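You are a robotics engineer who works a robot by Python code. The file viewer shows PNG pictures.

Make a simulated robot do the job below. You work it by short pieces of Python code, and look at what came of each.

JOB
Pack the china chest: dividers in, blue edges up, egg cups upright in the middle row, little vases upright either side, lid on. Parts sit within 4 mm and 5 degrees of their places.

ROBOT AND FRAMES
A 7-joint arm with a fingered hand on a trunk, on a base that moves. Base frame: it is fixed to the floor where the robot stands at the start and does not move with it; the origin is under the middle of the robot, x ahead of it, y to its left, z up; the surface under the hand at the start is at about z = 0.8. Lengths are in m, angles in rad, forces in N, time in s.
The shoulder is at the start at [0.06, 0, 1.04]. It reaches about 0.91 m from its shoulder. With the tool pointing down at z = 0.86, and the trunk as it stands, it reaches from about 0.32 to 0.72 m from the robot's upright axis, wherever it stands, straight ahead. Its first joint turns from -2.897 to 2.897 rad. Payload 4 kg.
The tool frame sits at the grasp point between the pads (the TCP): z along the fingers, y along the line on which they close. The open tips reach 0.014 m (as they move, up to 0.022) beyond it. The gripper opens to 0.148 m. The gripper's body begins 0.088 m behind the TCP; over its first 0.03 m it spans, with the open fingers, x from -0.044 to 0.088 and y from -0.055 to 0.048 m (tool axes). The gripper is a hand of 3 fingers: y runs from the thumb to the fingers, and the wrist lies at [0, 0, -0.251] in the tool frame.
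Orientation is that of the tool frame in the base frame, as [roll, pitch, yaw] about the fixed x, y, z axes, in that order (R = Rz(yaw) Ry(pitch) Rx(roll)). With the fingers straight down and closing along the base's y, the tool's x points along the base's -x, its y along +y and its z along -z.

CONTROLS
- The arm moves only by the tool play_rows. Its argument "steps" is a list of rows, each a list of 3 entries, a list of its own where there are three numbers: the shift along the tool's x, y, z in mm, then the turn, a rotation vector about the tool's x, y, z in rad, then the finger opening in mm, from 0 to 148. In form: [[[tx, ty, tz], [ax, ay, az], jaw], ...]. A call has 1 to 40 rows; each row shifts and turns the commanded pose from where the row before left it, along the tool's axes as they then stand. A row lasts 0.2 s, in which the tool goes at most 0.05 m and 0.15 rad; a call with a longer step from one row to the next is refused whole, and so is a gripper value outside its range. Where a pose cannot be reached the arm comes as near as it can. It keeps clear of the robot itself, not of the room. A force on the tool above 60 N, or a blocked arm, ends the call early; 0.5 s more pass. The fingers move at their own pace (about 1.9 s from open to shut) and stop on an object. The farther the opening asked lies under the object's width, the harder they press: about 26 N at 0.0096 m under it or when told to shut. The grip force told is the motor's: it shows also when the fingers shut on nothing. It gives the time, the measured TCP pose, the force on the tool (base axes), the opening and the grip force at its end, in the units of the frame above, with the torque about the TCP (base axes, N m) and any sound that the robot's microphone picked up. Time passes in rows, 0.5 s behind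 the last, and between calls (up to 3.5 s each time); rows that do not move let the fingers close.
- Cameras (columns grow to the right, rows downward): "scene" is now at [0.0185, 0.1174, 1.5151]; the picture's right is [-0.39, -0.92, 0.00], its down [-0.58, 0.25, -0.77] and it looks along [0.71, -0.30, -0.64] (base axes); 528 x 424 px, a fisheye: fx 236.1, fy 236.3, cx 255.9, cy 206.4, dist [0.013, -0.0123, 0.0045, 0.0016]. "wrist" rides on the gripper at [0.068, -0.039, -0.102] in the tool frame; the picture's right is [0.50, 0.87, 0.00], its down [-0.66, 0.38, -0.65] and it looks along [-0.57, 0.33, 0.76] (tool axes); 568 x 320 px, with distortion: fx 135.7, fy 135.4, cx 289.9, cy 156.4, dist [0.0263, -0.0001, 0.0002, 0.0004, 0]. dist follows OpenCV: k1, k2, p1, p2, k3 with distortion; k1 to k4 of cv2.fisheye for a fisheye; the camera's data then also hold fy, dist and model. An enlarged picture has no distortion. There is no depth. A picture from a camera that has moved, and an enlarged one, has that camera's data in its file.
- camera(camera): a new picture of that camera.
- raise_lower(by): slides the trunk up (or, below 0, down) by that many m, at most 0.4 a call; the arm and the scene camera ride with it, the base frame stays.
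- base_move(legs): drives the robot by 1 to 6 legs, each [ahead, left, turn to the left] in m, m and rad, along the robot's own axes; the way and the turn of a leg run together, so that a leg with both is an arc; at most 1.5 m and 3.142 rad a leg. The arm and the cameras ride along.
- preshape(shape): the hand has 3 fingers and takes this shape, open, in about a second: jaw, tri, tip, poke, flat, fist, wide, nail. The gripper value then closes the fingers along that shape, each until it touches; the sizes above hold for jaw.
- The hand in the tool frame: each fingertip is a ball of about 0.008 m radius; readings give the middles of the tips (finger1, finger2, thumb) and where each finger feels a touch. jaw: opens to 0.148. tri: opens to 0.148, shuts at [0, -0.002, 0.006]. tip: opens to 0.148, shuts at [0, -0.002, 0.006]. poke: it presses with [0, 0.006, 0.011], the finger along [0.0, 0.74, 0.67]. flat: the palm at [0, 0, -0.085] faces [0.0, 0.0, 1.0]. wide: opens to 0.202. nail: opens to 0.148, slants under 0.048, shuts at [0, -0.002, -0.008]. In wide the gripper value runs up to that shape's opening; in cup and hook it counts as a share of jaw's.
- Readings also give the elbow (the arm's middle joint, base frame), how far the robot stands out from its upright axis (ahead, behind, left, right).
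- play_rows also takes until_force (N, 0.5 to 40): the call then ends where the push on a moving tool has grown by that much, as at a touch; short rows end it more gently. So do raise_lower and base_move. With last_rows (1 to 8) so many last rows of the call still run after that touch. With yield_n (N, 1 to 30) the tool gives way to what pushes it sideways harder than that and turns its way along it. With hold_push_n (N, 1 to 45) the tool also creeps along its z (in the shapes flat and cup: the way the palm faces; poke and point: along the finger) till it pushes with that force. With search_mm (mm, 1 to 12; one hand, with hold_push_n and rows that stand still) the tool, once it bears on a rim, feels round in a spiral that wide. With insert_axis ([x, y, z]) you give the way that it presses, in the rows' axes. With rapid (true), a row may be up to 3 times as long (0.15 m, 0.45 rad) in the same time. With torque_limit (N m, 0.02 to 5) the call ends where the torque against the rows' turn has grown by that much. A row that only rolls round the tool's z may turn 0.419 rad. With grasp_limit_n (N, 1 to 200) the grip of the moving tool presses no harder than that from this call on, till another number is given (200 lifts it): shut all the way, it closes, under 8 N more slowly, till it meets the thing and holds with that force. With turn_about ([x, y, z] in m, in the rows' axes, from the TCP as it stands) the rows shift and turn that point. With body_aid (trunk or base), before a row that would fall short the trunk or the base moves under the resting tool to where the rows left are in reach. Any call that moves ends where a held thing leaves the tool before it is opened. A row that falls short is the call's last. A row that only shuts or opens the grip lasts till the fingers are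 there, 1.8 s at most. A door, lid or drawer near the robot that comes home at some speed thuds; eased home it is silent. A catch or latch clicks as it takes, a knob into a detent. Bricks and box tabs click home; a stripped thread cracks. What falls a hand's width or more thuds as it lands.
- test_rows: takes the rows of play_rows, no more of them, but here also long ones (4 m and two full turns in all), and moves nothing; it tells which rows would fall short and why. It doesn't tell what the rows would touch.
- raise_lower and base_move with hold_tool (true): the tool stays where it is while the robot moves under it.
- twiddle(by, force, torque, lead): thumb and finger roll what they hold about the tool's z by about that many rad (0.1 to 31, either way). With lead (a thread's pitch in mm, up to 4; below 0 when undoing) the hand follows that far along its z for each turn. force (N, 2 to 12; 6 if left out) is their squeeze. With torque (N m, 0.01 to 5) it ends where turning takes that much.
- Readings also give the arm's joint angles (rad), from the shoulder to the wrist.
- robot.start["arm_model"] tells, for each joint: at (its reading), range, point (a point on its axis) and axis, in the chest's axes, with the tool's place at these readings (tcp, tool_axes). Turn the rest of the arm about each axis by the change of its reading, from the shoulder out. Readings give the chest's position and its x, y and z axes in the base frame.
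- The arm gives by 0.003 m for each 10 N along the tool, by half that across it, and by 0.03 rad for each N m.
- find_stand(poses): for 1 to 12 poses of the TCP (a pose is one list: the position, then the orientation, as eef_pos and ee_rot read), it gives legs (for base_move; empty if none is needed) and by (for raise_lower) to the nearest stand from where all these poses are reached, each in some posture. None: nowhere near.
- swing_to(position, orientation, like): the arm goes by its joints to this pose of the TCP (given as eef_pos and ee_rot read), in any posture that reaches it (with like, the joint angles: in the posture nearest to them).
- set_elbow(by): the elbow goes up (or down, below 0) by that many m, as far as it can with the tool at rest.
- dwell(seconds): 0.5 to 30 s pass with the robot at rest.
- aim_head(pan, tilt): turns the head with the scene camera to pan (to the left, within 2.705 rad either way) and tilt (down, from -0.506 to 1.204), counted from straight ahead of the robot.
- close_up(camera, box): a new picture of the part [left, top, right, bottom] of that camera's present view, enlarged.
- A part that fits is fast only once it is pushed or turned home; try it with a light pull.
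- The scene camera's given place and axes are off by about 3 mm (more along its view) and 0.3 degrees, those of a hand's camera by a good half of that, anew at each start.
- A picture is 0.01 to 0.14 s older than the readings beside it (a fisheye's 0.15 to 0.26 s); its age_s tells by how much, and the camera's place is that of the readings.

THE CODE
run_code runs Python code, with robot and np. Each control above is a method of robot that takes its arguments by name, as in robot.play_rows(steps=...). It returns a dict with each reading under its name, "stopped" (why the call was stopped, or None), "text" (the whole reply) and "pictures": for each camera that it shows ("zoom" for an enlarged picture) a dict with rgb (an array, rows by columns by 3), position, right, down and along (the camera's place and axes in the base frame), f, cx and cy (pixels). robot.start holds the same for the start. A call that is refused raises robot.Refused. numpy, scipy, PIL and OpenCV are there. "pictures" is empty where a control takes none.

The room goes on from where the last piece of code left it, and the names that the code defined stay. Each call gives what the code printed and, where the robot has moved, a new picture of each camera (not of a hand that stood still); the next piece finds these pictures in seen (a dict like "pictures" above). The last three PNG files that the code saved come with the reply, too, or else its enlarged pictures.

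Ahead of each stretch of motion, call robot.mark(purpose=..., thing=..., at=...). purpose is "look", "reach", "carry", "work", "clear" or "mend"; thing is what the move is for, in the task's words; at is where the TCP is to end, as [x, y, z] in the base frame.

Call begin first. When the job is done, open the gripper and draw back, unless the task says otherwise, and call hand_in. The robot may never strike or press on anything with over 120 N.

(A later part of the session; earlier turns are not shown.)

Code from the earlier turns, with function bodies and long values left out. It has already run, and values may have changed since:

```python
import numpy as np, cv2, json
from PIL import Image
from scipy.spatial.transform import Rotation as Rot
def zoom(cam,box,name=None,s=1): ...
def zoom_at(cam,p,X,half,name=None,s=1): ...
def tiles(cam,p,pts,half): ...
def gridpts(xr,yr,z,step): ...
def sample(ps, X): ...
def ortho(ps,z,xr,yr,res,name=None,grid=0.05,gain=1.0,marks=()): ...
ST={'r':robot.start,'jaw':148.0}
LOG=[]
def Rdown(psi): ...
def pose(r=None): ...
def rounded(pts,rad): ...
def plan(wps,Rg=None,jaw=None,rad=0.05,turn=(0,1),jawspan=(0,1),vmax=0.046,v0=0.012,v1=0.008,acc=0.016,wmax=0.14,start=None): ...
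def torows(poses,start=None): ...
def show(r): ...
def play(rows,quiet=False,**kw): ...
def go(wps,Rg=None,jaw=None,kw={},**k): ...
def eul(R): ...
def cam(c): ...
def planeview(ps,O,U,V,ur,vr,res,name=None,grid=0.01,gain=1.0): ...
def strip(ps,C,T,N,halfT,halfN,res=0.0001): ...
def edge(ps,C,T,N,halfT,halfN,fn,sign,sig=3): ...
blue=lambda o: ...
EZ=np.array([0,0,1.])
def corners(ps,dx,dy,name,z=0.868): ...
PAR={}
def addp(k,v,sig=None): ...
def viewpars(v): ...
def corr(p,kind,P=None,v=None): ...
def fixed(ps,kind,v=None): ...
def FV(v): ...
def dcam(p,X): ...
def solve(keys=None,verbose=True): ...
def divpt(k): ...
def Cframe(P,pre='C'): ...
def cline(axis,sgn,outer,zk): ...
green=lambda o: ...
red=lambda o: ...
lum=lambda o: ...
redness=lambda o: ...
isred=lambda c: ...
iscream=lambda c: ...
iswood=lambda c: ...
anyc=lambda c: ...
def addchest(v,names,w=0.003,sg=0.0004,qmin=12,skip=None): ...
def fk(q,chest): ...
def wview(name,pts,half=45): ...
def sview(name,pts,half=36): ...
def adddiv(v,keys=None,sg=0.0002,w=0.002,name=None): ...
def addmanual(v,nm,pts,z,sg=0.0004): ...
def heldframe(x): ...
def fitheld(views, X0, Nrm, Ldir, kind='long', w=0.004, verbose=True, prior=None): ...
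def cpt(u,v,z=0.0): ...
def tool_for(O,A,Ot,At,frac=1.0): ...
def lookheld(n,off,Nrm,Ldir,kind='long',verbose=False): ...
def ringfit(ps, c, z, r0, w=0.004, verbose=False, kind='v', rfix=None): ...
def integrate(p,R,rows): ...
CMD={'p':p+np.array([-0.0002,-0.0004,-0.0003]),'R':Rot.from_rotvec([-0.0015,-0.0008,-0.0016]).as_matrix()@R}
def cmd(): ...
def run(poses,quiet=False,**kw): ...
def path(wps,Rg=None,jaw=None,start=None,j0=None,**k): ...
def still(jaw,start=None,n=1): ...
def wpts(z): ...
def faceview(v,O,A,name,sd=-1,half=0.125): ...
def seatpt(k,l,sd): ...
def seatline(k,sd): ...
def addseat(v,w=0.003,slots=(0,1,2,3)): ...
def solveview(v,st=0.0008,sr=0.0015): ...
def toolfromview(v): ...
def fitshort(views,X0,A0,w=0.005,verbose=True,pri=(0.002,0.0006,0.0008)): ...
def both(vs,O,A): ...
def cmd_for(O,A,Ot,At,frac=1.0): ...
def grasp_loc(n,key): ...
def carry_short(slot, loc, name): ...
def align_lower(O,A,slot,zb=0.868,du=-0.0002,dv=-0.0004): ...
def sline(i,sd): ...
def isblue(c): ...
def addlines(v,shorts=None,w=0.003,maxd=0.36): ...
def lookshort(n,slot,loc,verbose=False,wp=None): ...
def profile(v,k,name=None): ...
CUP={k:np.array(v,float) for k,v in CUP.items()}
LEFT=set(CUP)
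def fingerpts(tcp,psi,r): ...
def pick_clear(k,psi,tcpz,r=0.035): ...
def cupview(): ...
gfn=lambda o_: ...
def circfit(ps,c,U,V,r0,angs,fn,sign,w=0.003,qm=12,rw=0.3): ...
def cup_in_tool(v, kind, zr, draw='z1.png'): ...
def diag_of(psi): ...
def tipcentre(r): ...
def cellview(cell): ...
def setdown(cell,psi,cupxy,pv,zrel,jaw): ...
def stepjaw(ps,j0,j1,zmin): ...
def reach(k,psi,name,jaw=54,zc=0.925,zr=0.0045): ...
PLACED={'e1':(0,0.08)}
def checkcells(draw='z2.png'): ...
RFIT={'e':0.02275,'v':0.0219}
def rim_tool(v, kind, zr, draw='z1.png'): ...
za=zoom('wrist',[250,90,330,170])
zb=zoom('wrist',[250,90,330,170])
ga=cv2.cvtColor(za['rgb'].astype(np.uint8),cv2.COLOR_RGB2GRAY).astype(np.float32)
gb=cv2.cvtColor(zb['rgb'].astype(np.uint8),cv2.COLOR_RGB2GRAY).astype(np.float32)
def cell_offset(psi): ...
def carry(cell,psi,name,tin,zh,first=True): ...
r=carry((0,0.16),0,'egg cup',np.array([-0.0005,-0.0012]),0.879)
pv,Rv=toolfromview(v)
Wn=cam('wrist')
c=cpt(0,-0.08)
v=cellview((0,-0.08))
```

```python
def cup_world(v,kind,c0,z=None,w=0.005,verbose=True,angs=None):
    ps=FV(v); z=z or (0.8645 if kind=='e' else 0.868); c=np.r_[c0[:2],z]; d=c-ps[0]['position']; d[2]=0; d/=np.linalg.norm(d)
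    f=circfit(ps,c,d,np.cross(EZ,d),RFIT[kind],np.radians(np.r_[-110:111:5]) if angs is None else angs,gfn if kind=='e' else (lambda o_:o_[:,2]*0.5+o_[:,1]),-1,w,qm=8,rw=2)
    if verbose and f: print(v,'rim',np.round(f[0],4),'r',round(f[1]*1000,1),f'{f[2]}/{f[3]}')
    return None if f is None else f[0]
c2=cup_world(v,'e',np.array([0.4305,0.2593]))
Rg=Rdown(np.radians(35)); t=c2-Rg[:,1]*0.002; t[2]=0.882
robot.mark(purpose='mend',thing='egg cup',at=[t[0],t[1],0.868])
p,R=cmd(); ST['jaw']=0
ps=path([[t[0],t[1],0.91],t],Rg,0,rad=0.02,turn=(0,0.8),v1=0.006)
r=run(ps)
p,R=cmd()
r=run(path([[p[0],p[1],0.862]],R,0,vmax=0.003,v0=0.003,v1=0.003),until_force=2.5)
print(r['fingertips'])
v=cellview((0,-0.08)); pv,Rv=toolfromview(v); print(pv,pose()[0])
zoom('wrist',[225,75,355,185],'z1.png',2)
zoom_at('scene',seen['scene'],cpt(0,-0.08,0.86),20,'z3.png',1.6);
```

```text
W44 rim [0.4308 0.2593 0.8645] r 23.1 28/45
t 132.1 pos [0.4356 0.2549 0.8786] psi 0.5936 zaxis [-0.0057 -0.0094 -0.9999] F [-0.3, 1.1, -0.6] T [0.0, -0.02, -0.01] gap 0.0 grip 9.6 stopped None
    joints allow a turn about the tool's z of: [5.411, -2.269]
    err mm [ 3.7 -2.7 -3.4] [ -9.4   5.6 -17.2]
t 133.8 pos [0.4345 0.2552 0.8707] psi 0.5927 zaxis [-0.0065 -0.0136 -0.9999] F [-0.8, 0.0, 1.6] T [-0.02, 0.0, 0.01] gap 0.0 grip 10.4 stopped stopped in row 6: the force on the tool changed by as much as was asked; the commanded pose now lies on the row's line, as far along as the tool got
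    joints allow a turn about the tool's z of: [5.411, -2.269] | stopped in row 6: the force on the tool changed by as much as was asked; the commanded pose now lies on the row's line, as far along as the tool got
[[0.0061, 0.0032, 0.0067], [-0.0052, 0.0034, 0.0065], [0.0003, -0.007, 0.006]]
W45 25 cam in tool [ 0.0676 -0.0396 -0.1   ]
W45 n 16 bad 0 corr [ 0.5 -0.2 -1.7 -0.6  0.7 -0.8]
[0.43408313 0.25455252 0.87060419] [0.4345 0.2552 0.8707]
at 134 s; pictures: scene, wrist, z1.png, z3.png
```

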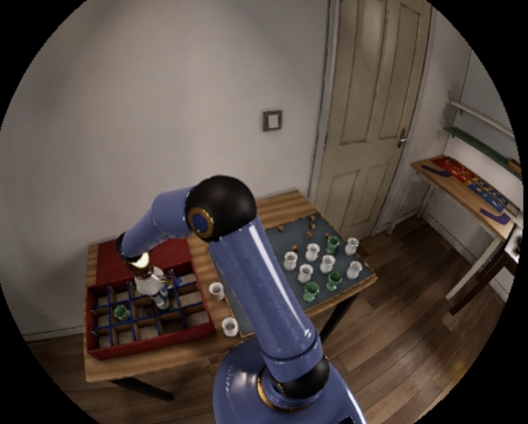

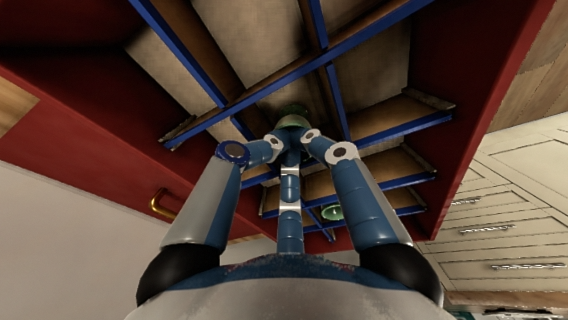

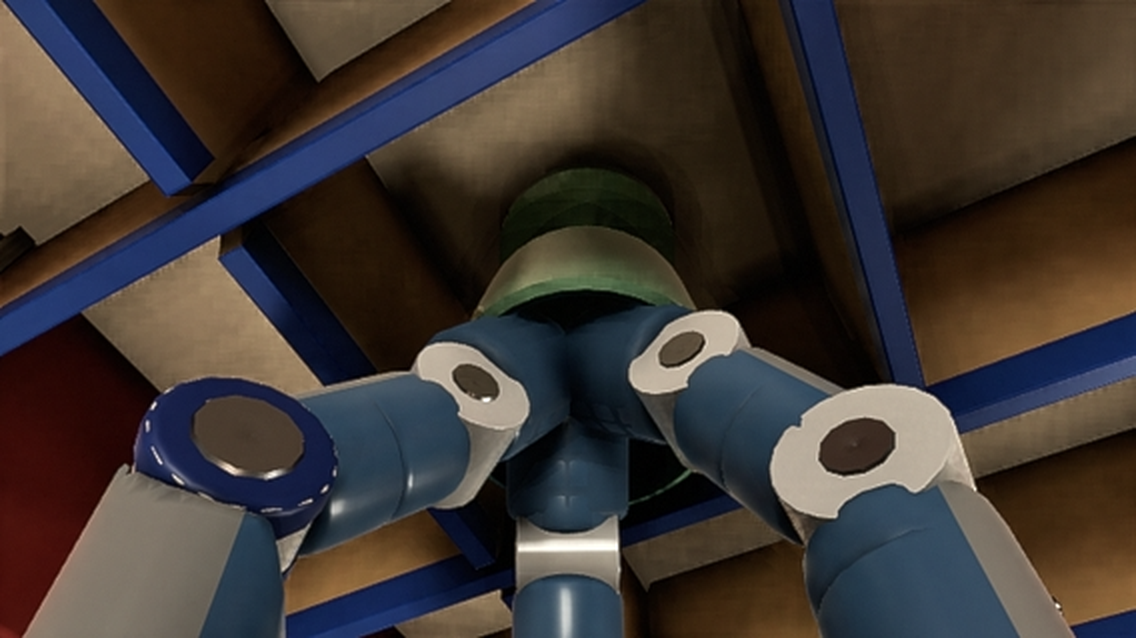

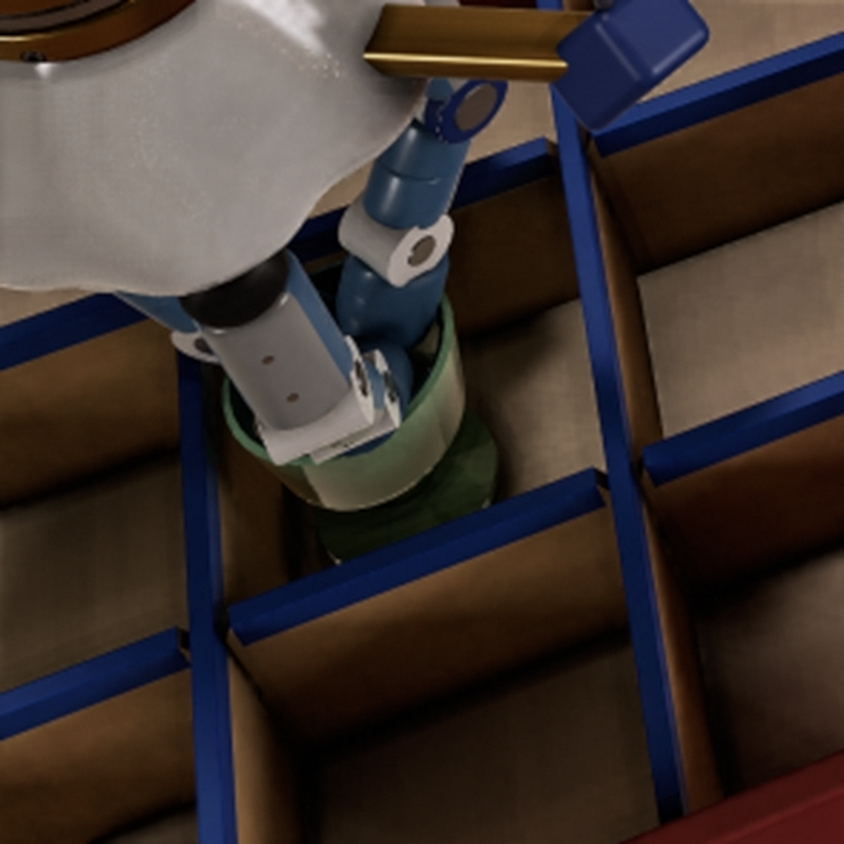

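```python
def foot_world(v,c0,w=0.005,verbose=True):
    ps=FV(v); c=np.r_[c0[:2],0.8078]; d=c-ps[0]['position']; d[2]=0; d/=np.linalg.norm(d)
    f=circfit(ps,c,d,np.cross(EZ,d),0.0191,np.radians(np.r_[105:256:5]),gfn,-1,w,qm=8,rw=3)
    if f is None: print('no foot'); return None
    if verbose: print(v,'foot',np.round(f[0],4),'r',round(f[1]*1000,1),f'{f[2]}/{f[3]}')
    return f[0]
print('baseline'); foot_world('W33',CUP['e1']); foot_world('W39',CUP['e2']); foot_world('W44',c2)
f=foot_world(v,pv+Rv[:,1]*0.002)
q,Q=pose(); CMD['p']=np.r_[(q[:2]+pv[:2])/2,q[2]-0.0003]; CMD['R']=Rot.from_rotvec(Rot.from_matrix(Q@CMD['R'].T).as_rotvec()*0.9).as_matrix()@CMD['R']
print('cell',cpt(0,-0.08))
```

```text
baseline
W33 foot [ 0.3784 -0.019   0.8078] r 19.1 31/31
W39 foot [ 0.3642 -0.1294  0.8078] r 19.1 31/31
W44 foot [0.4307 0.2594 0.8078] r 18.9 24/31
W45 foot [0.4313 0.2577 0.8078] r 19.1 23/31
cell [0.42412249 0.24545479 0.        ]
at 134 s; pictures: none, as the robot has not moved
```

```python
p,R=cmd(); d=np.r_[(cpt(0,-0.08)-f)[:2],0]
robot.mark(purpose='mend',thing='egg cup',at=(p+d).tolist())
r=run(path([p+d+[0,0,-0.0007]],R,0,vmax=0.003,v0=0.002,v1=0.002)+still(0,(p+d+[0,0,-0.0007],R)))
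v=cellview((0,-0.08)); pv,Rv=toolfromview(v); print(pv,pose()[0])
f=foot_world(v,cpt(0,-0.08)); print('cell',cpt(0,-0.08))
zoom('wrist',[225,75,355,185],'z1.png',2)
zoom_at('scene',seen['scene'],cpt(0,-0.08,0.86),20,'z3.png',1.6);
```

```text
t 135.4 pos [0.4283 0.2428 0.8707] psi 0.6036 zaxis [-0.0023 -0.0072 -1.    ] F [0.7, 1.7, 3.4] T [0.02, 0.01, -0.02] gap 0.0 grip 9.8 stopped None
    joints allow a turn about the tool's z of: [5.411, -2.269]
    err mm [1.2 0.2 1. ] [ 5.2 -3.5  9.4]
W46 26 cam in tool [ 0.0668 -0.0389 -0.1025]
W46 n 17 bad 0 corr [ 1.  -1.5 -0.6  0.1  0.8 -0.4]
[0.42755707 0.24269823 0.87104062] [0.4283 0.2428 0.8707]
W46 foot [0.4238 0.2445 0.8078] r 19.1 7/31
cell [0.42412249 0.24545479 0.        ]
at 135 s; pictures: scene, wrist, z1.png, z3.png
```

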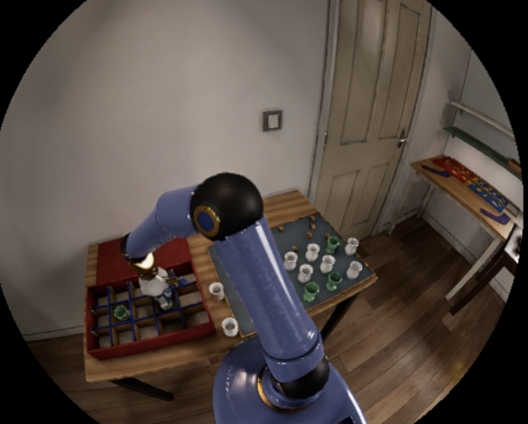

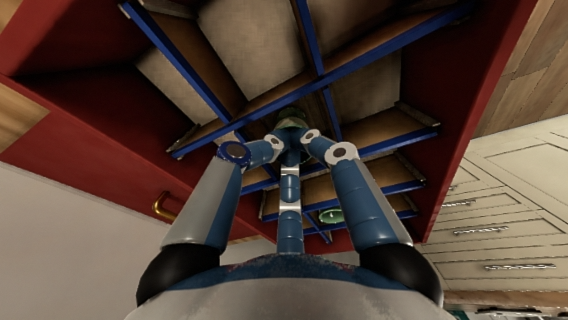

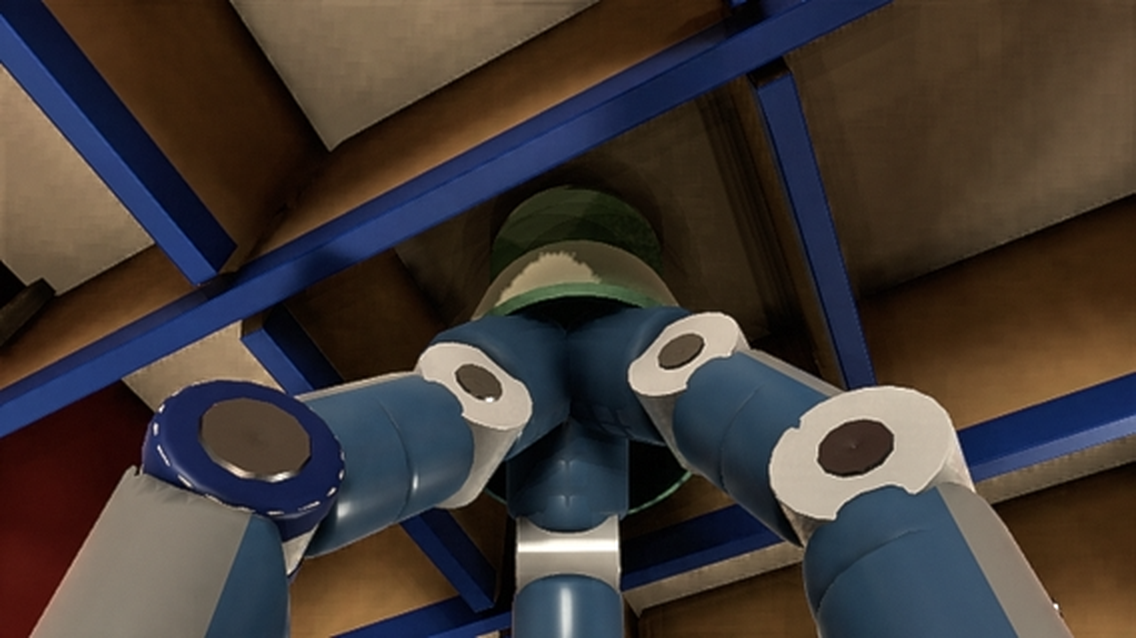

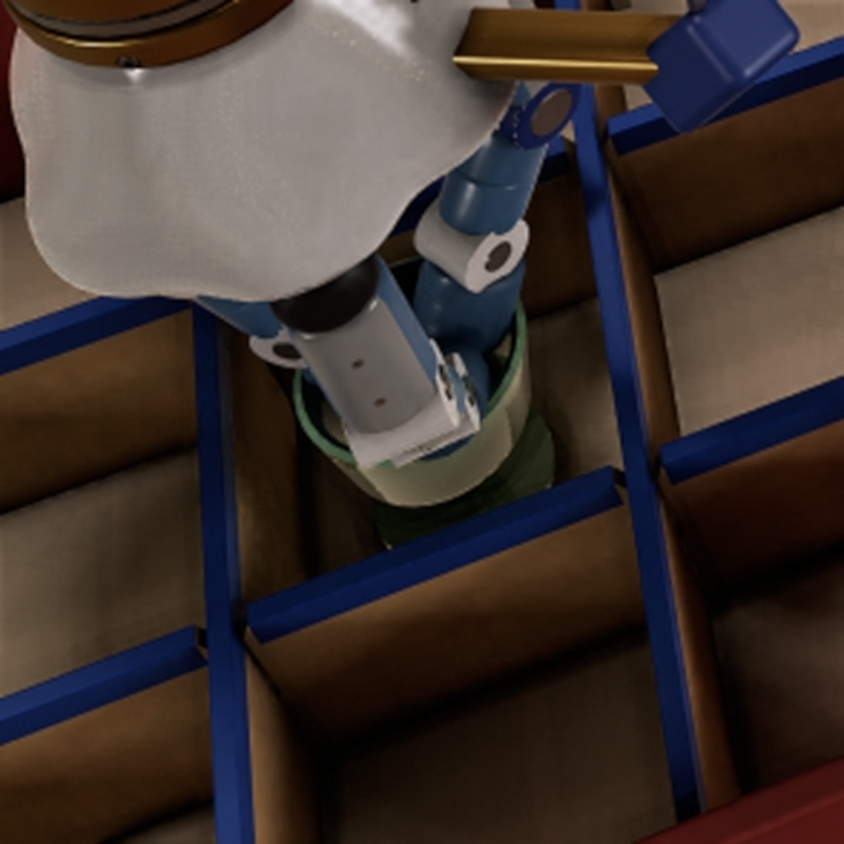

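```python
def foot_world(v,c0,w=0.004,verbose=True,draw=None):
    ps=FV(v); best=None
    for da,db in ((0,0),(0.003,0),(-0.003,0),(0,0.003),(0,-0.003)):
        c=np.r_[c0[:2],0.8078]+[da,db,0]; d=c-ps[0]['position']; d[2]=0; d/=np.linalg.norm(d)
        f=circfit(ps,c,d,np.cross(EZ,d),0.0191,np.radians(np.r_[105:256:5]),lambda o_:300*(o_[:,1]-o_[:,0])/(o_[:,1]+o_[:,0]+10),-1,w,qm=8,rw=3)
        if f is not None and (best is None or f[2]>best[2]): best=f
    f=best
    if f is None: print('no foot'); return None
    if verbose: print(v,'foot',np.round(f[0],4),'r',round(f[1]*1000,1),f'{f[2]}/{f[3]}')
    if draw: ortho(ps,0.8078,(f[0][0]-0.04,f[0][0]+0.04),(f[0][1]-0.04,f[0][1]+0.04),0.00012,draw,0,1.8,marks=[(f[0][0],f[0][1],f[1])])
    return f[0]
foot_world('W33',CUP['e1']); foot_world('W45',np.array([0.4313,0.2577]))
f=foot_world(v,np.array([0.4276,0.2478]),draw='z1.png'); print(cpt(0,-0.08))
```

```text
W33 foot [ 0.3783 -0.0191  0.8078] r 19.1 31/31
W45 foot [0.4313 0.2577 0.8078] r 19.1 24/31
W46 foot [0.4287 0.2487 0.8078] r 19.1 23/31
[0.42412249 0.24545479 0.        ]
at 135 s; pictures: z1.png
```

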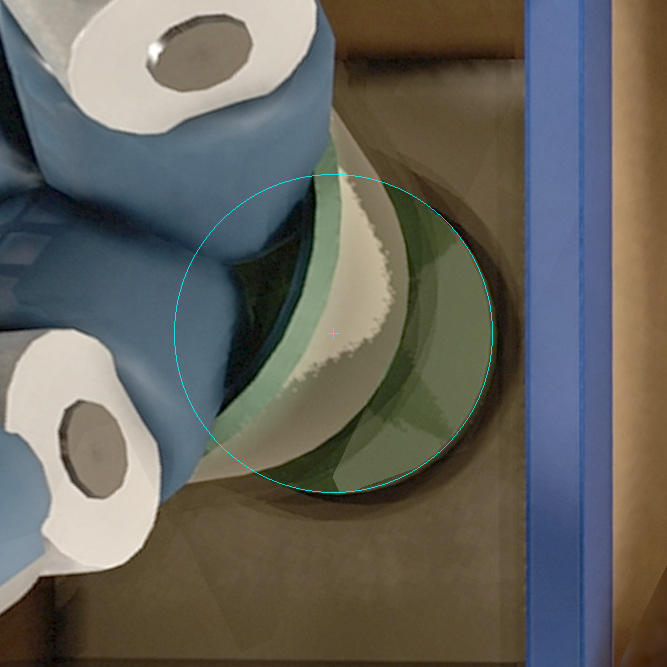

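```python
p,R=cmd(); d=np.r_[(cpt(0,-0.08)-f)[:2],0]
robot.mark(purpose='mend',thing='egg cup',at=(p+d).tolist())
r=run(path([p+d],R,0,vmax=0.003,v0=0.002,v1=0.002)+still(0,(p+d,R)))
v=cellview((0,-0.08)); pv,Rv=toolfromview(v); print(pv,pose()[0])
f=foot_world(v,cpt(0,-0.08),draw='z1.png'); print('cell',cpt(0,-0.08))
```

```text
t 136.3 pos [0.4231 0.2389 0.8694] psi 0.6046 zaxis [-0.0031 -0.0078 -1.    ] F [0.4, 0.6, 3.2] T [0.05, 0.0, 0.02] gap 0.0 grip 10.1 stopped None
    joints allow a turn about the tool's z of: [5.411, -2.269]
    err mm [ 0.6 -0.5 -0.3] [ 4.6 -2.7 10.4]
W47 26 cam in tool [ 0.0662 -0.0378 -0.1037]
W47 n 17 bad 1 corr [ 0.5 -1.7 -1.  -0.1  0.8 -0.5]
[0.42265273 0.23939174 0.87104509] [0.4231 0.2389 0.8694]
W47 foot [0.4251 0.2447 0.8078] r 19.1 20/31
cell [0.42412249 0.24545479 0.        ]
at 136 s; pictures: scene, wrist, z1.png
```

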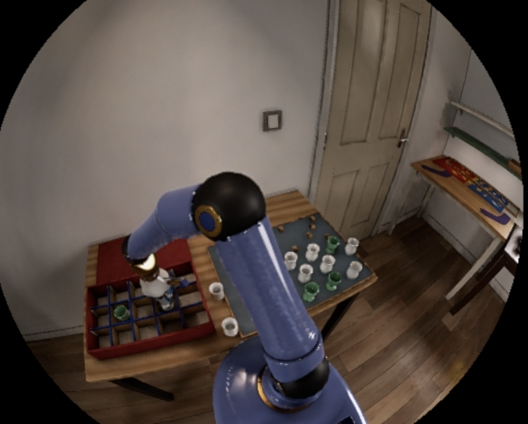

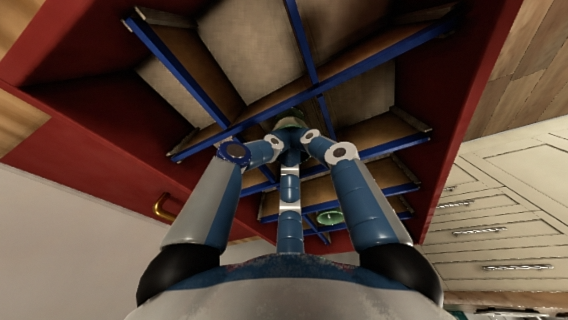

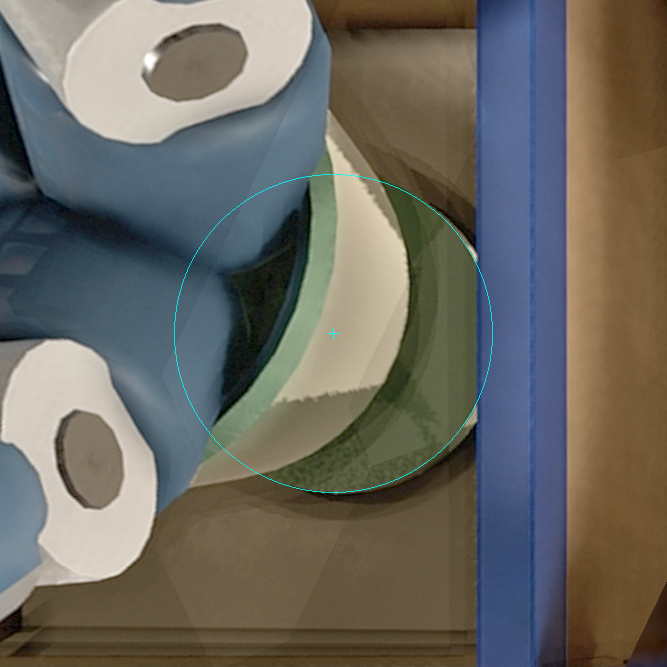

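```python
q,Q=pose(); CMD['R']=Rot.from_rotvec(Rot.from_matrix(Q@CMD['R'].T).as_rotvec()*0.9).as_matrix()@CMD['R']
c1=cpt(0.0022,0.08-0.0028); t=c1-Rg[:,1]*0.002; t[2]=0.881
robot.mark(purpose='mend',thing='egg cup',at=[t[0],t[1],0.87])
p,R=cmd()
r=run(path([[p[0]+0.001,p[1]+0.002,0.905],[t[0],t[1],0.905],t],Rg,0,rad=0.016,v0=0.006,v1=0.006))
v=cellview((0,0.08)); pv,Rv=toolfromview(v); print(pv,pose()[0])
f=foot_world(v,c1,draw='z1.png'); print('cell',cpt(0,0.08))
checkcells();
```

```text
t 138.4 pos [0.4281 0.4013 0.8809] psi 0.6026 zaxis [-0.0018 -0.0044 -1.    ] F [-0.4, 0.3, -0.1] T [0.01, 0.02, 0.02] gap 0.0 grip 9.7 stopped None
    joints allow a turn about the tool's z of: [4.887, -2.269]
    err mm [ 0.9  0.3 -0.1] [-4.4  1.8 -8.3]
W48 26 cam in tool [ 0.0663 -0.0383 -0.1035]
W48 n 17 bad 0 corr [ 0.6 -1.6 -0.5  0.3  0.5 -0.4]
[0.42772038 0.40184112 0.88210372] [0.4281 0.4013 0.8809]
W48 foot [0.4267 0.4033 0.8078] r 19.1 27/31
cell [0.42382741 0.40545452 0.        ]
S49 n 33 bad 0 corr [ 0.3 -0.  -0.2  0.  -0.1 -0.2]
e2 (0, -0.08) off mm [ 1.4 -2.1] r 23.3 28/28
at 138 s; pictures: scene, wrist, z1.png, z2.png
```

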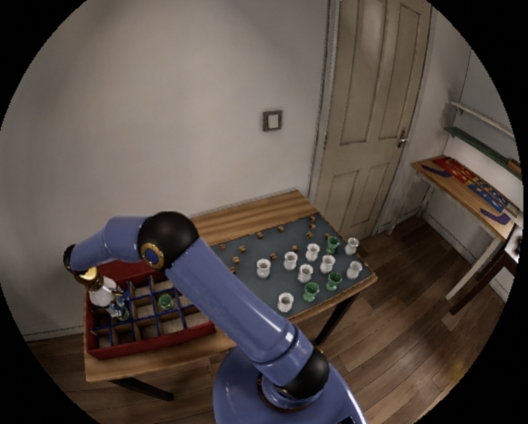

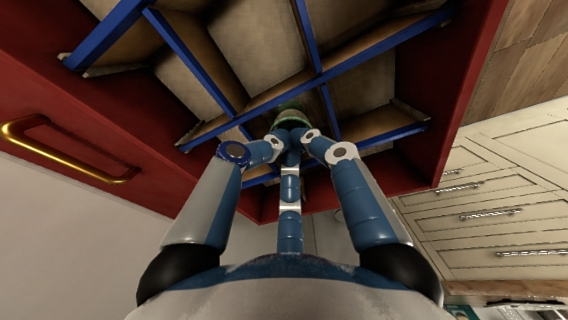

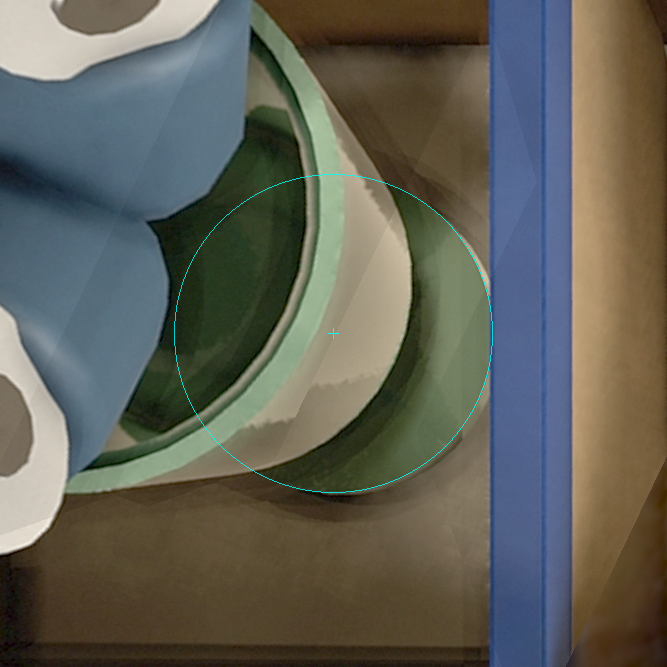

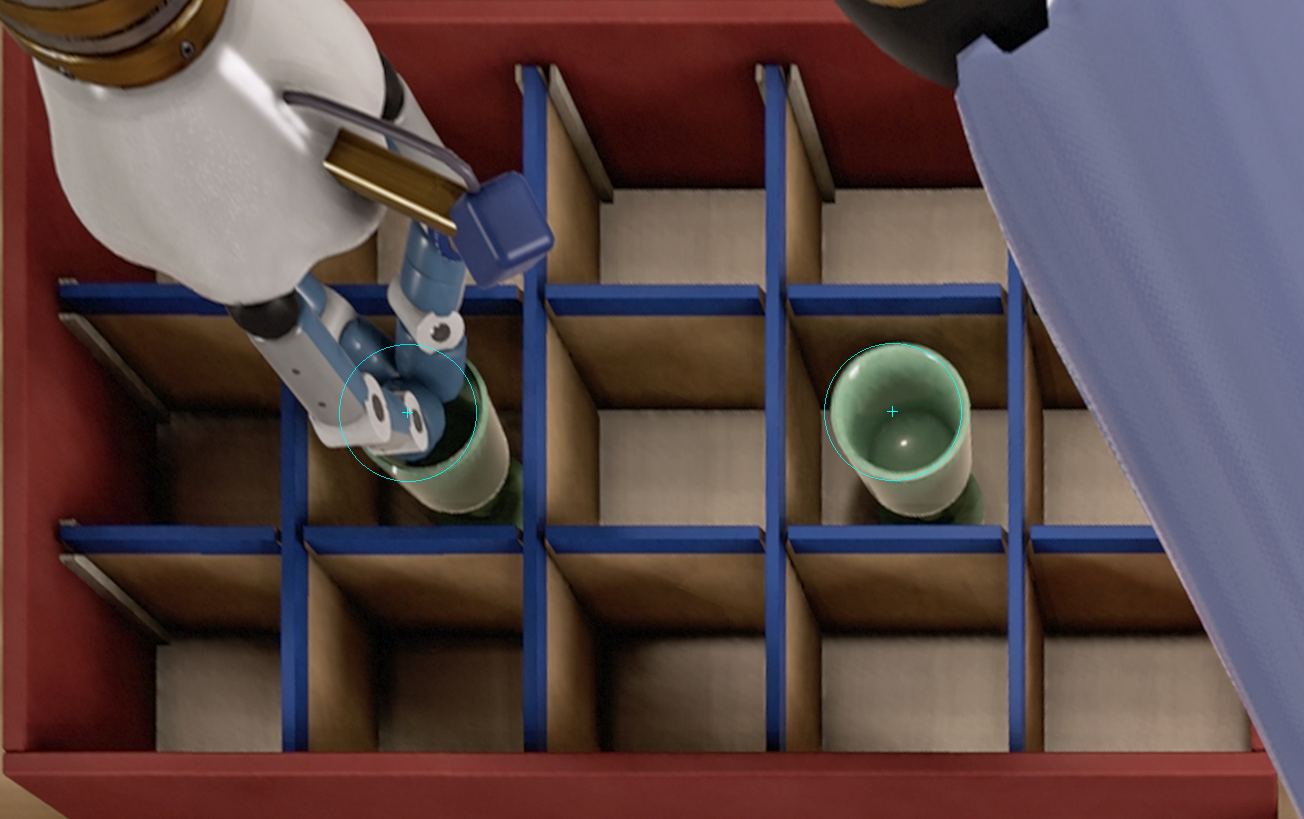

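```python
p,R=cmd(); d=np.array([-0.0028,0.0026,0]); d*=1+0.003/np.linalg.norm(d)
q=np.r_[p[:2],0.8692]
ps=path([q],R,0,vmax=0.003,v0=0.003,v1=0.002)
ps+=path([q+d],R,0,start=(q,R),vmax=0.003,v0=0.002,v1=0.002)+still(0,(q+d,R))
r=run(ps,until_force=7)
v=cellview((0,0.08)); pv,Rv=toolfromview(v); print(pv,pose()[0])
f=foot_world(v,cpt(0,0.08),draw='z1.png'); print('cell',cpt(0,0.08))
```

```text
t 140.5 pos [0.4242 0.4046 0.8695] psi 0.6006 zaxis [ 1.7e-03 -7.0e-04 -1.0e+00] F [0.4, -0.7, 5.0] T [0.01, 0.06, 0.01] gap 0.0 grip 10.3 stopped None
    joints allow a turn about the tool's z of: [4.887, -2.269]
    err mm [ 1.9 -1.1  0.3] [-0.1 -2.  -9. ]
W50 26 cam in tool [ 0.0667 -0.0397 -0.1023]
W50 n 15 bad 1 corr [ 1.7 -0.8 -1.2  0.   0.9  0.7]
[0.42332773 0.40427079 0.87045921] [0.4242 0.4046 0.8695]
W50 foot [0.4263 0.4043 0.8078] r 19.3 25/31
cell [0.42382741 0.40545452 0.        ]
at 141 s; pictures: scene, wrist, z1.png
```

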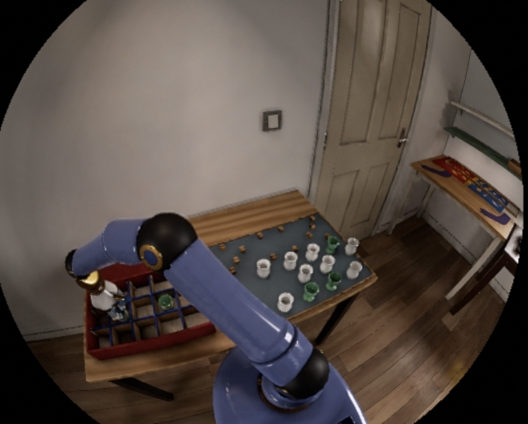

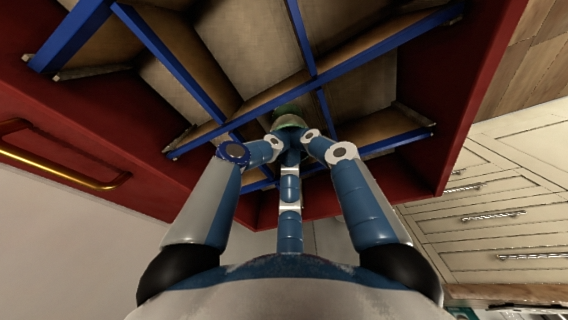

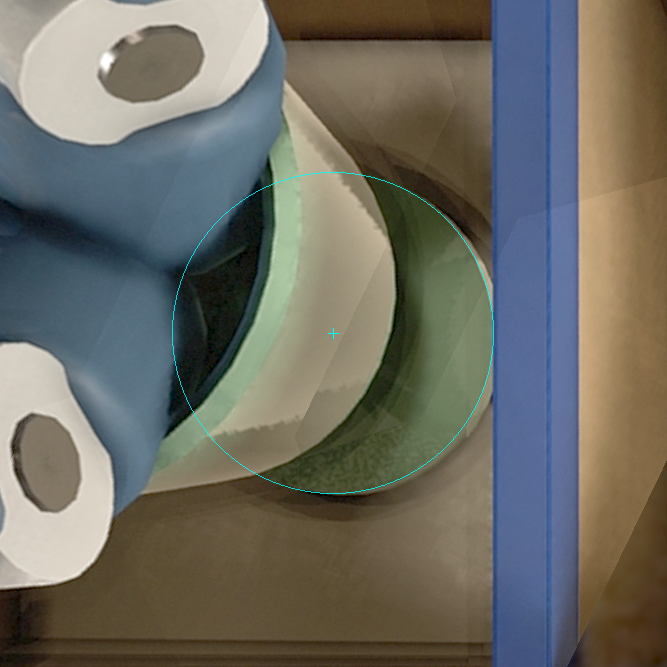

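```python
p,R=cmd(); d=np.array([-0.0027,0.0019,0.0003])
r=run(path([p+d],R,0,vmax=0.003,v0=0.002,v1=0.002)+still(0,(p+d,R)))
v=cellview((0,0.08)); pv,Rv=toolfromview(v); print(pv,pose()[0])
f=foot_world(v,cpt(0,0.08),draw='z1.png'); print('cell',cpt(0,0.08))
```

```text
t 141.2 pos [0.4224 0.4064 0.8702] psi 0.6006 zaxis [ 1.7e-03 -7.0e-04 -1.0e+00] F [1.3, -1.6, 7.9] T [0.0, -0.01, 0.01] gap 0.0 grip 10.2 stopped None
    joints allow a turn about the tool's z of: [4.887, -2.269]
    err mm [ 2.8 -1.2  0.7] [-0.1 -2.  -9. ]
W51 26 cam in tool [ 0.0673 -0.0385 -0.1016]
W51 n 16 bad 0 corr [ 0.7 -0.6 -1.1  0.1  0.7 -0.1]
[0.42146122 0.40659493 0.87058538] [0.4224 0.4064 0.8702]
W51 foot [0.4262 0.4052 0.8078] r 19.1 24/31
cell [0.42382741 0.40545452 0.        ]
at 141 s; pictures: scene, wrist, z1.png
```

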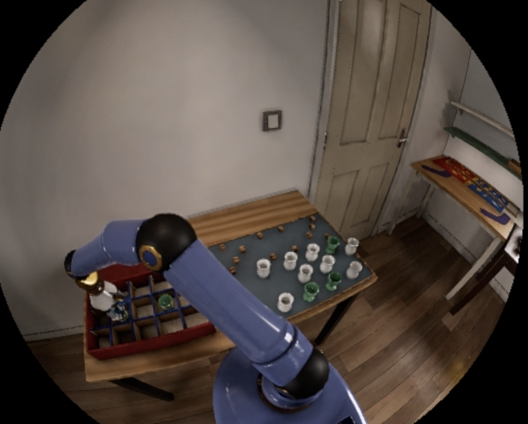

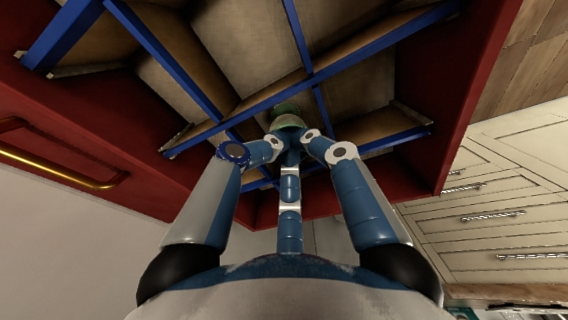

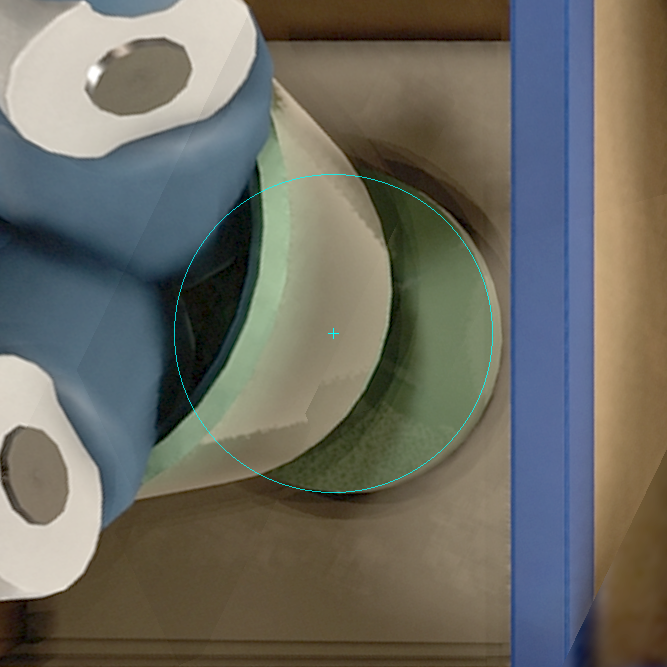

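```python
p,R=cmd(); d=np.array([-0.0024,0.0020,0.0012])
r=run(path([p+d],R,0,vmax=0.002,v0=0.002,v1=0.002)+still(0,(p+d,R),n=2))
v=cellview((0,0.08)); pv,Rv=toolfromview(v); print(pv,pose()[0])
f=foot_world(v,cpt(0,0.08),draw='z1.png'); print('cell',cpt(0,0.08))
zoom_at('scene',seen['scene'],cpt(0,0.08,0.86),20,'z3.png',1.6);
```

```text
t 142.1 pos [0.4184 0.408  0.8725] psi 0.6006 zaxis [ 1.7e-03 -7.0e-04 -1.0e+00] F [1.1, -0.1, 4.9] T [0.02, -0.01, 0.01] gap 0.0 grip 10.1 stopped None
    mean force: [0.56, -0.26, 3.8] | joints allow a turn about the tool's z of: [4.887, -2.269]
    err mm [ 1.2 -1.6  1.8] [-0.1 -2.  -9. ]
W52 26 cam in tool [ 0.0666 -0.0393 -0.1003]
W52 n 15 bad 0 corr [ 1.4 -0.5 -0.7 -0.   1.   0. ]
[0.41796306 0.40837217 0.87130981] [0.4184 0.408  0.8725]
W52 foot [0.4264 0.4061 0.8078] r 19.1 21/31
cell [0.42382741 0.40545452 0.        ]
at 142 s; pictures: scene, wrist, z1.png, z3.png
```

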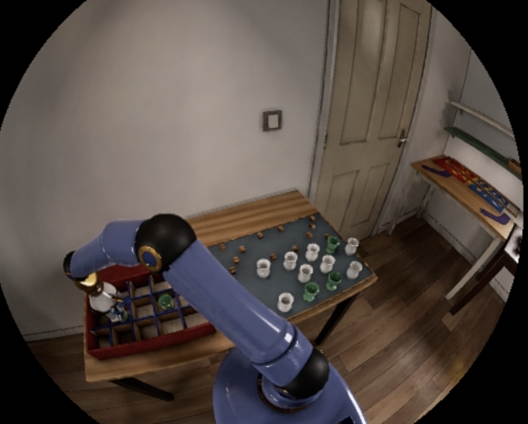

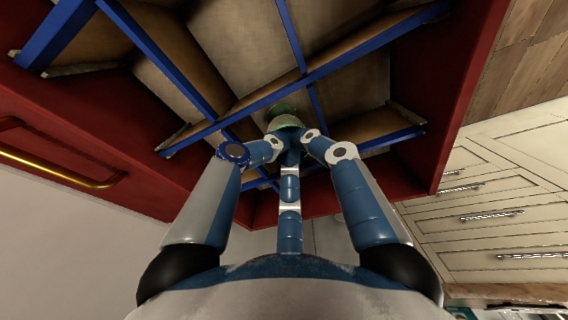

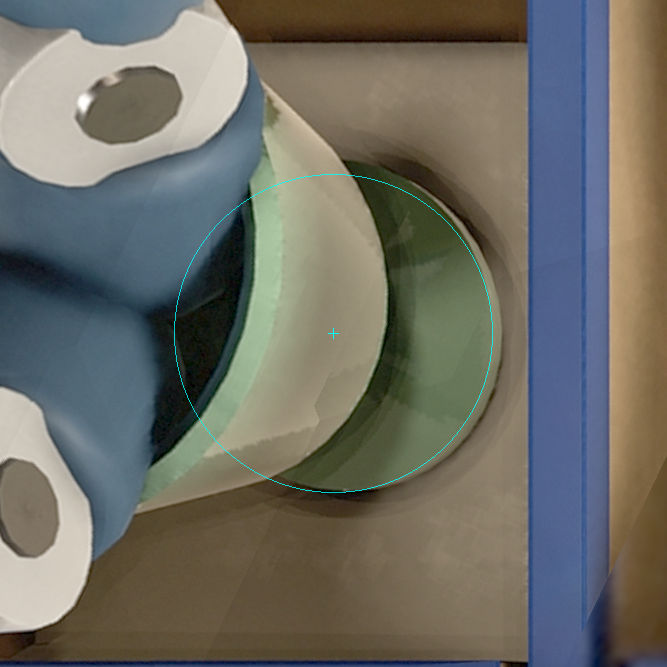

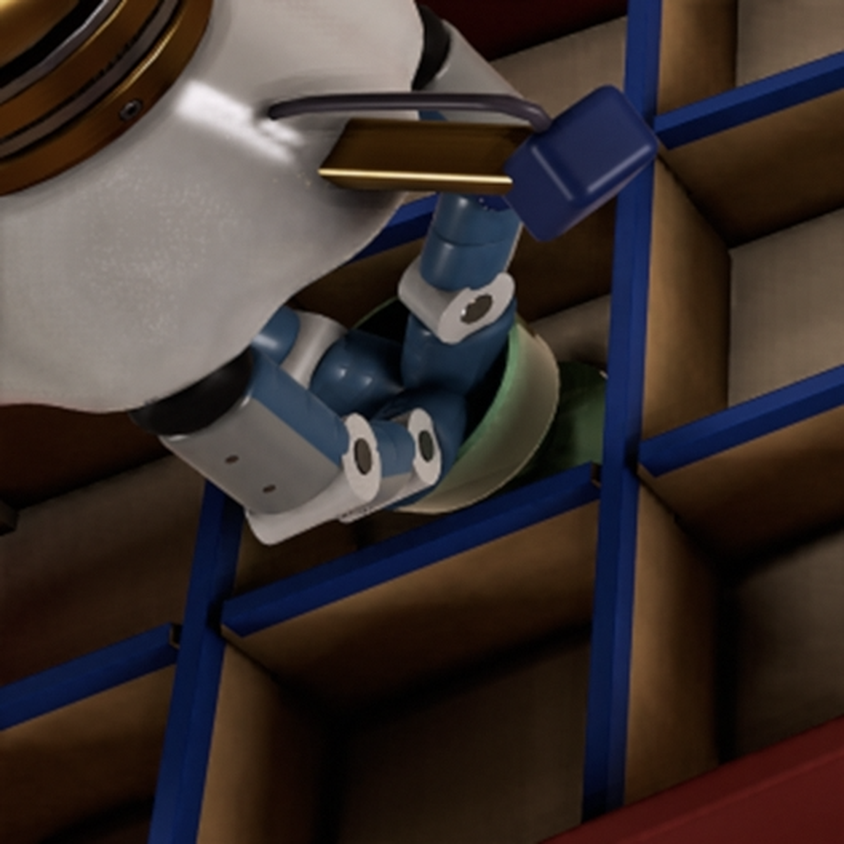

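```python
p,R=cmd(); d=np.array([0.0042,-0.0020,-0.0016]); ps=[]
for f_,g_ in ((0.2,0.0),(0.45,0.15),(0.7,0.4),(0.9,0.7),(1,0.9),(1,1),(1,1),(1,1)):
    ps.append((p+d*g_,Rot.from_rotvec(np.array([0.819,0.574,0])*0.21*f_).as_matrix()@R,0))
r=run(ps,until_force=8)
v=cellview((0,0.08)); pv,Rv=toolfromview(v); print(pv,pose()[0])
f=foot_world(v,cpt(0,0.08),draw='z1.png'); print('cell',cpt(0,0.08))
zoom_at('scene',seen['scene'],cpt(0,0.08,0.86),20,'z3.png',1.6);
```

```text
t 143.9 pos [0.4233 0.4059 0.8686] psi 0.603 zaxis [-0.1205  0.1696 -0.9781] F [1.8, -0.2, 4.1] T [0.02, 0.03, 0.01] gap 0.0 grip 10.1 stopped None
    mean force: [0.41, -0.2, 4.7] | joints allow a turn about the tool's z of: [4.887, -2.269]
    err mm [ 1.9 -1.7 -0.5] [-1.2  1.7 -6.2]
W53 25 cam in tool [ 0.0664 -0.0391 -0.1032]
W53 n 13 bad 0 corr [ 1.5 -0.9 -0.4 -0.   0.9 -0.3]
[0.42254388 0.40616257 0.86979841] [0.4233 0.4059 0.8686]
W53 foot [0.4253 0.4079 0.8078] r 19.1 12/31
cell [0.42382741 0.40545452 0.        ]
at 144 s; pictures: scene, wrist, z1.png, z3.png
```

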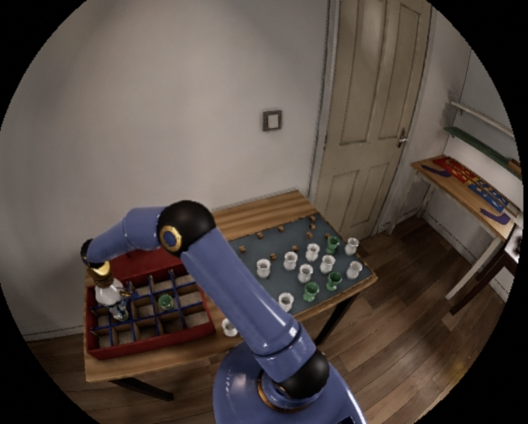

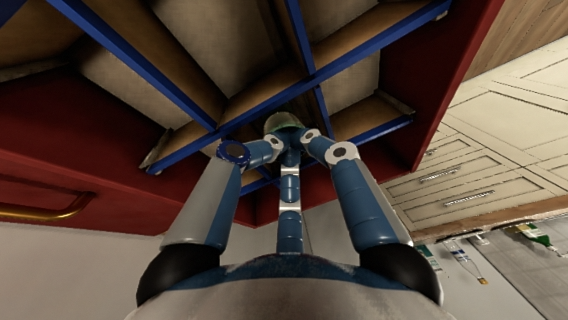

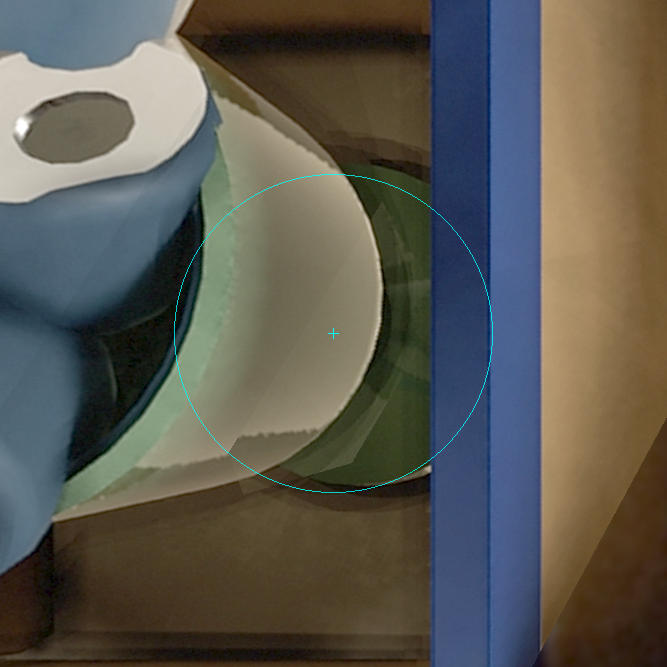

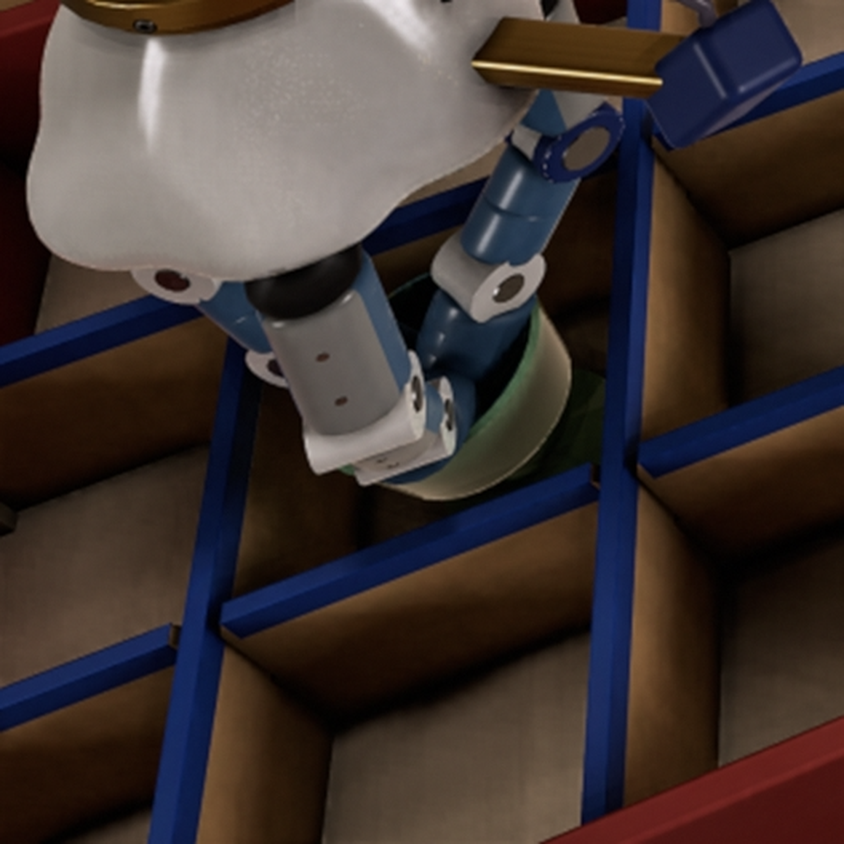

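```python
print(pose(),cmd())
```

```text
(array([0.4233, 0.4059, 0.8686]), array([[-0.82329802, -0.55466849, -0.12051237],
       [-0.56760141,  0.80563868,  0.16963184],
       [ 0.003     ,  0.20806055, -0.97811135]])) (array([0.42141938, 0.40760359, 0.8691    ]), array([[-8.19769556e-01, -5.59994773e-01, -1.19932186e-01],
       [-5.72692760e-01,  8.01933848e-01,  1.70073829e-01],
       [ 9.37224685e-04,  2.08105642e-01, -9.78105906e-01]]))
at 144 s; pictures: none, as the robot has not moved
```

```python
v=cellview((0,0.08))
f=foot_world(v,cpt(0,0.08),draw='z1.png')
c=cup_world(v,'e',cpt(0,0.08))
print(cpt(0,0.08))
z=zoom('wrist',[200,60,400,220]); Image.fromarray(z['rgb']).save('z2.png')
Image.fromarray(cam('scene')['rgb']).save('z3.png')
```

```text
W54 25 cam in tool [ 0.0664 -0.0391 -0.1032]
W54 n 13 bad 0 corr [ 1.5 -0.9 -0.4 -0.   0.9 -0.3]
W54 foot [0.4244 0.4064 0.8078] r 17.6 12/31
W54 rim [0.4249 0.4059 0.8645] r 22.7 10/45
[0.42382741 0.40545452 0.        ]
at 144 s; pictures: z1.png, z2.png, z3.png
```

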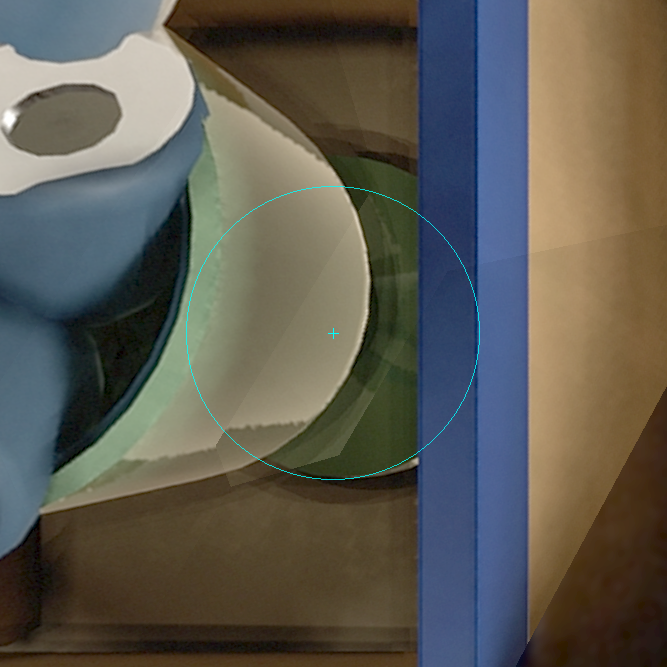

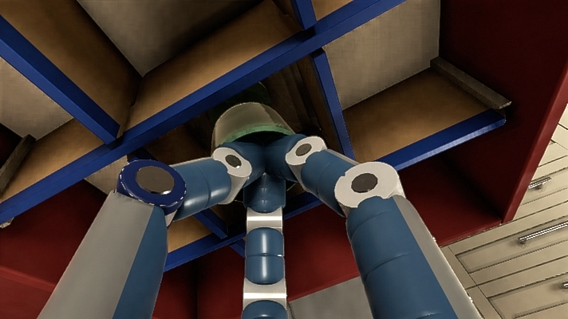

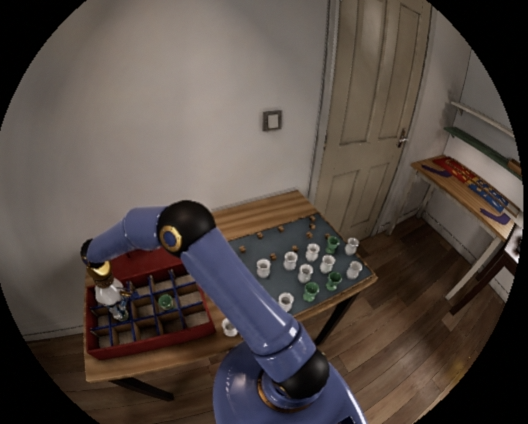

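```python
p,R=cmd(); d=np.array([-0.0024,0.0008,0.0])
robot.mark(purpose='mend',thing='egg cup',at=(p+d).tolist())
r=run([(p+d*t,R,0) for t in (0.33,0.66,1,1,1)])
v=cellview((0,0.08))
f=foot_world(v,cpt(0,0.08))
c=cup_world(v,'e',cpt(0,0.08))
c0=cpt(0,0.08)
ortho(FV(v),0.8078,(c0[0]-0.04,c0[0]+0.04),(c0[1]-0.04,c0[1]+0.04),0.00012,'z1.png',0,1.8,marks=[(c0[0],c0[1],0.0193)])
ortho(FV('W54'),0.8078,(c0[0]-0.04,c0[0]+0.04),(c0[1]-0.04,c0[1]+0.04),0.00012,'z2.png',0,1.8,marks=[(c0[0],c0[1],0.0193)])
```

```text
t 145.0 pos [0.4188 0.4051 0.8695] psi 0.6042 zaxis [-0.1204  0.1709 -0.9779] F [1.6, -0.2, 5.2] T [-0.02, -0.01, -0.01] gap 0.0 grip 10.1 stopped None
    mean force: [1.46, -0.31, 4.66] | joints allow a turn about the tool's z of: [4.887, -2.269]
    err mm [-0.2 -3.3  0.4] [ 0.2  1.4 -5.2]
W55 25 cam in tool [ 0.0646 -0.0386 -0.1025]
W55 n 13 bad 0 corr [ 1.1 -1.4 -0.8  0.8  0.9 -0.8]
W55 foot [0.4253 0.4079 0.8078] r 19.1 12/31
W55 rim [0.4256 0.4108 0.8645] r 22.7 5/45
at 145 s; pictures: scene, wrist, z1.png, z2.png
```

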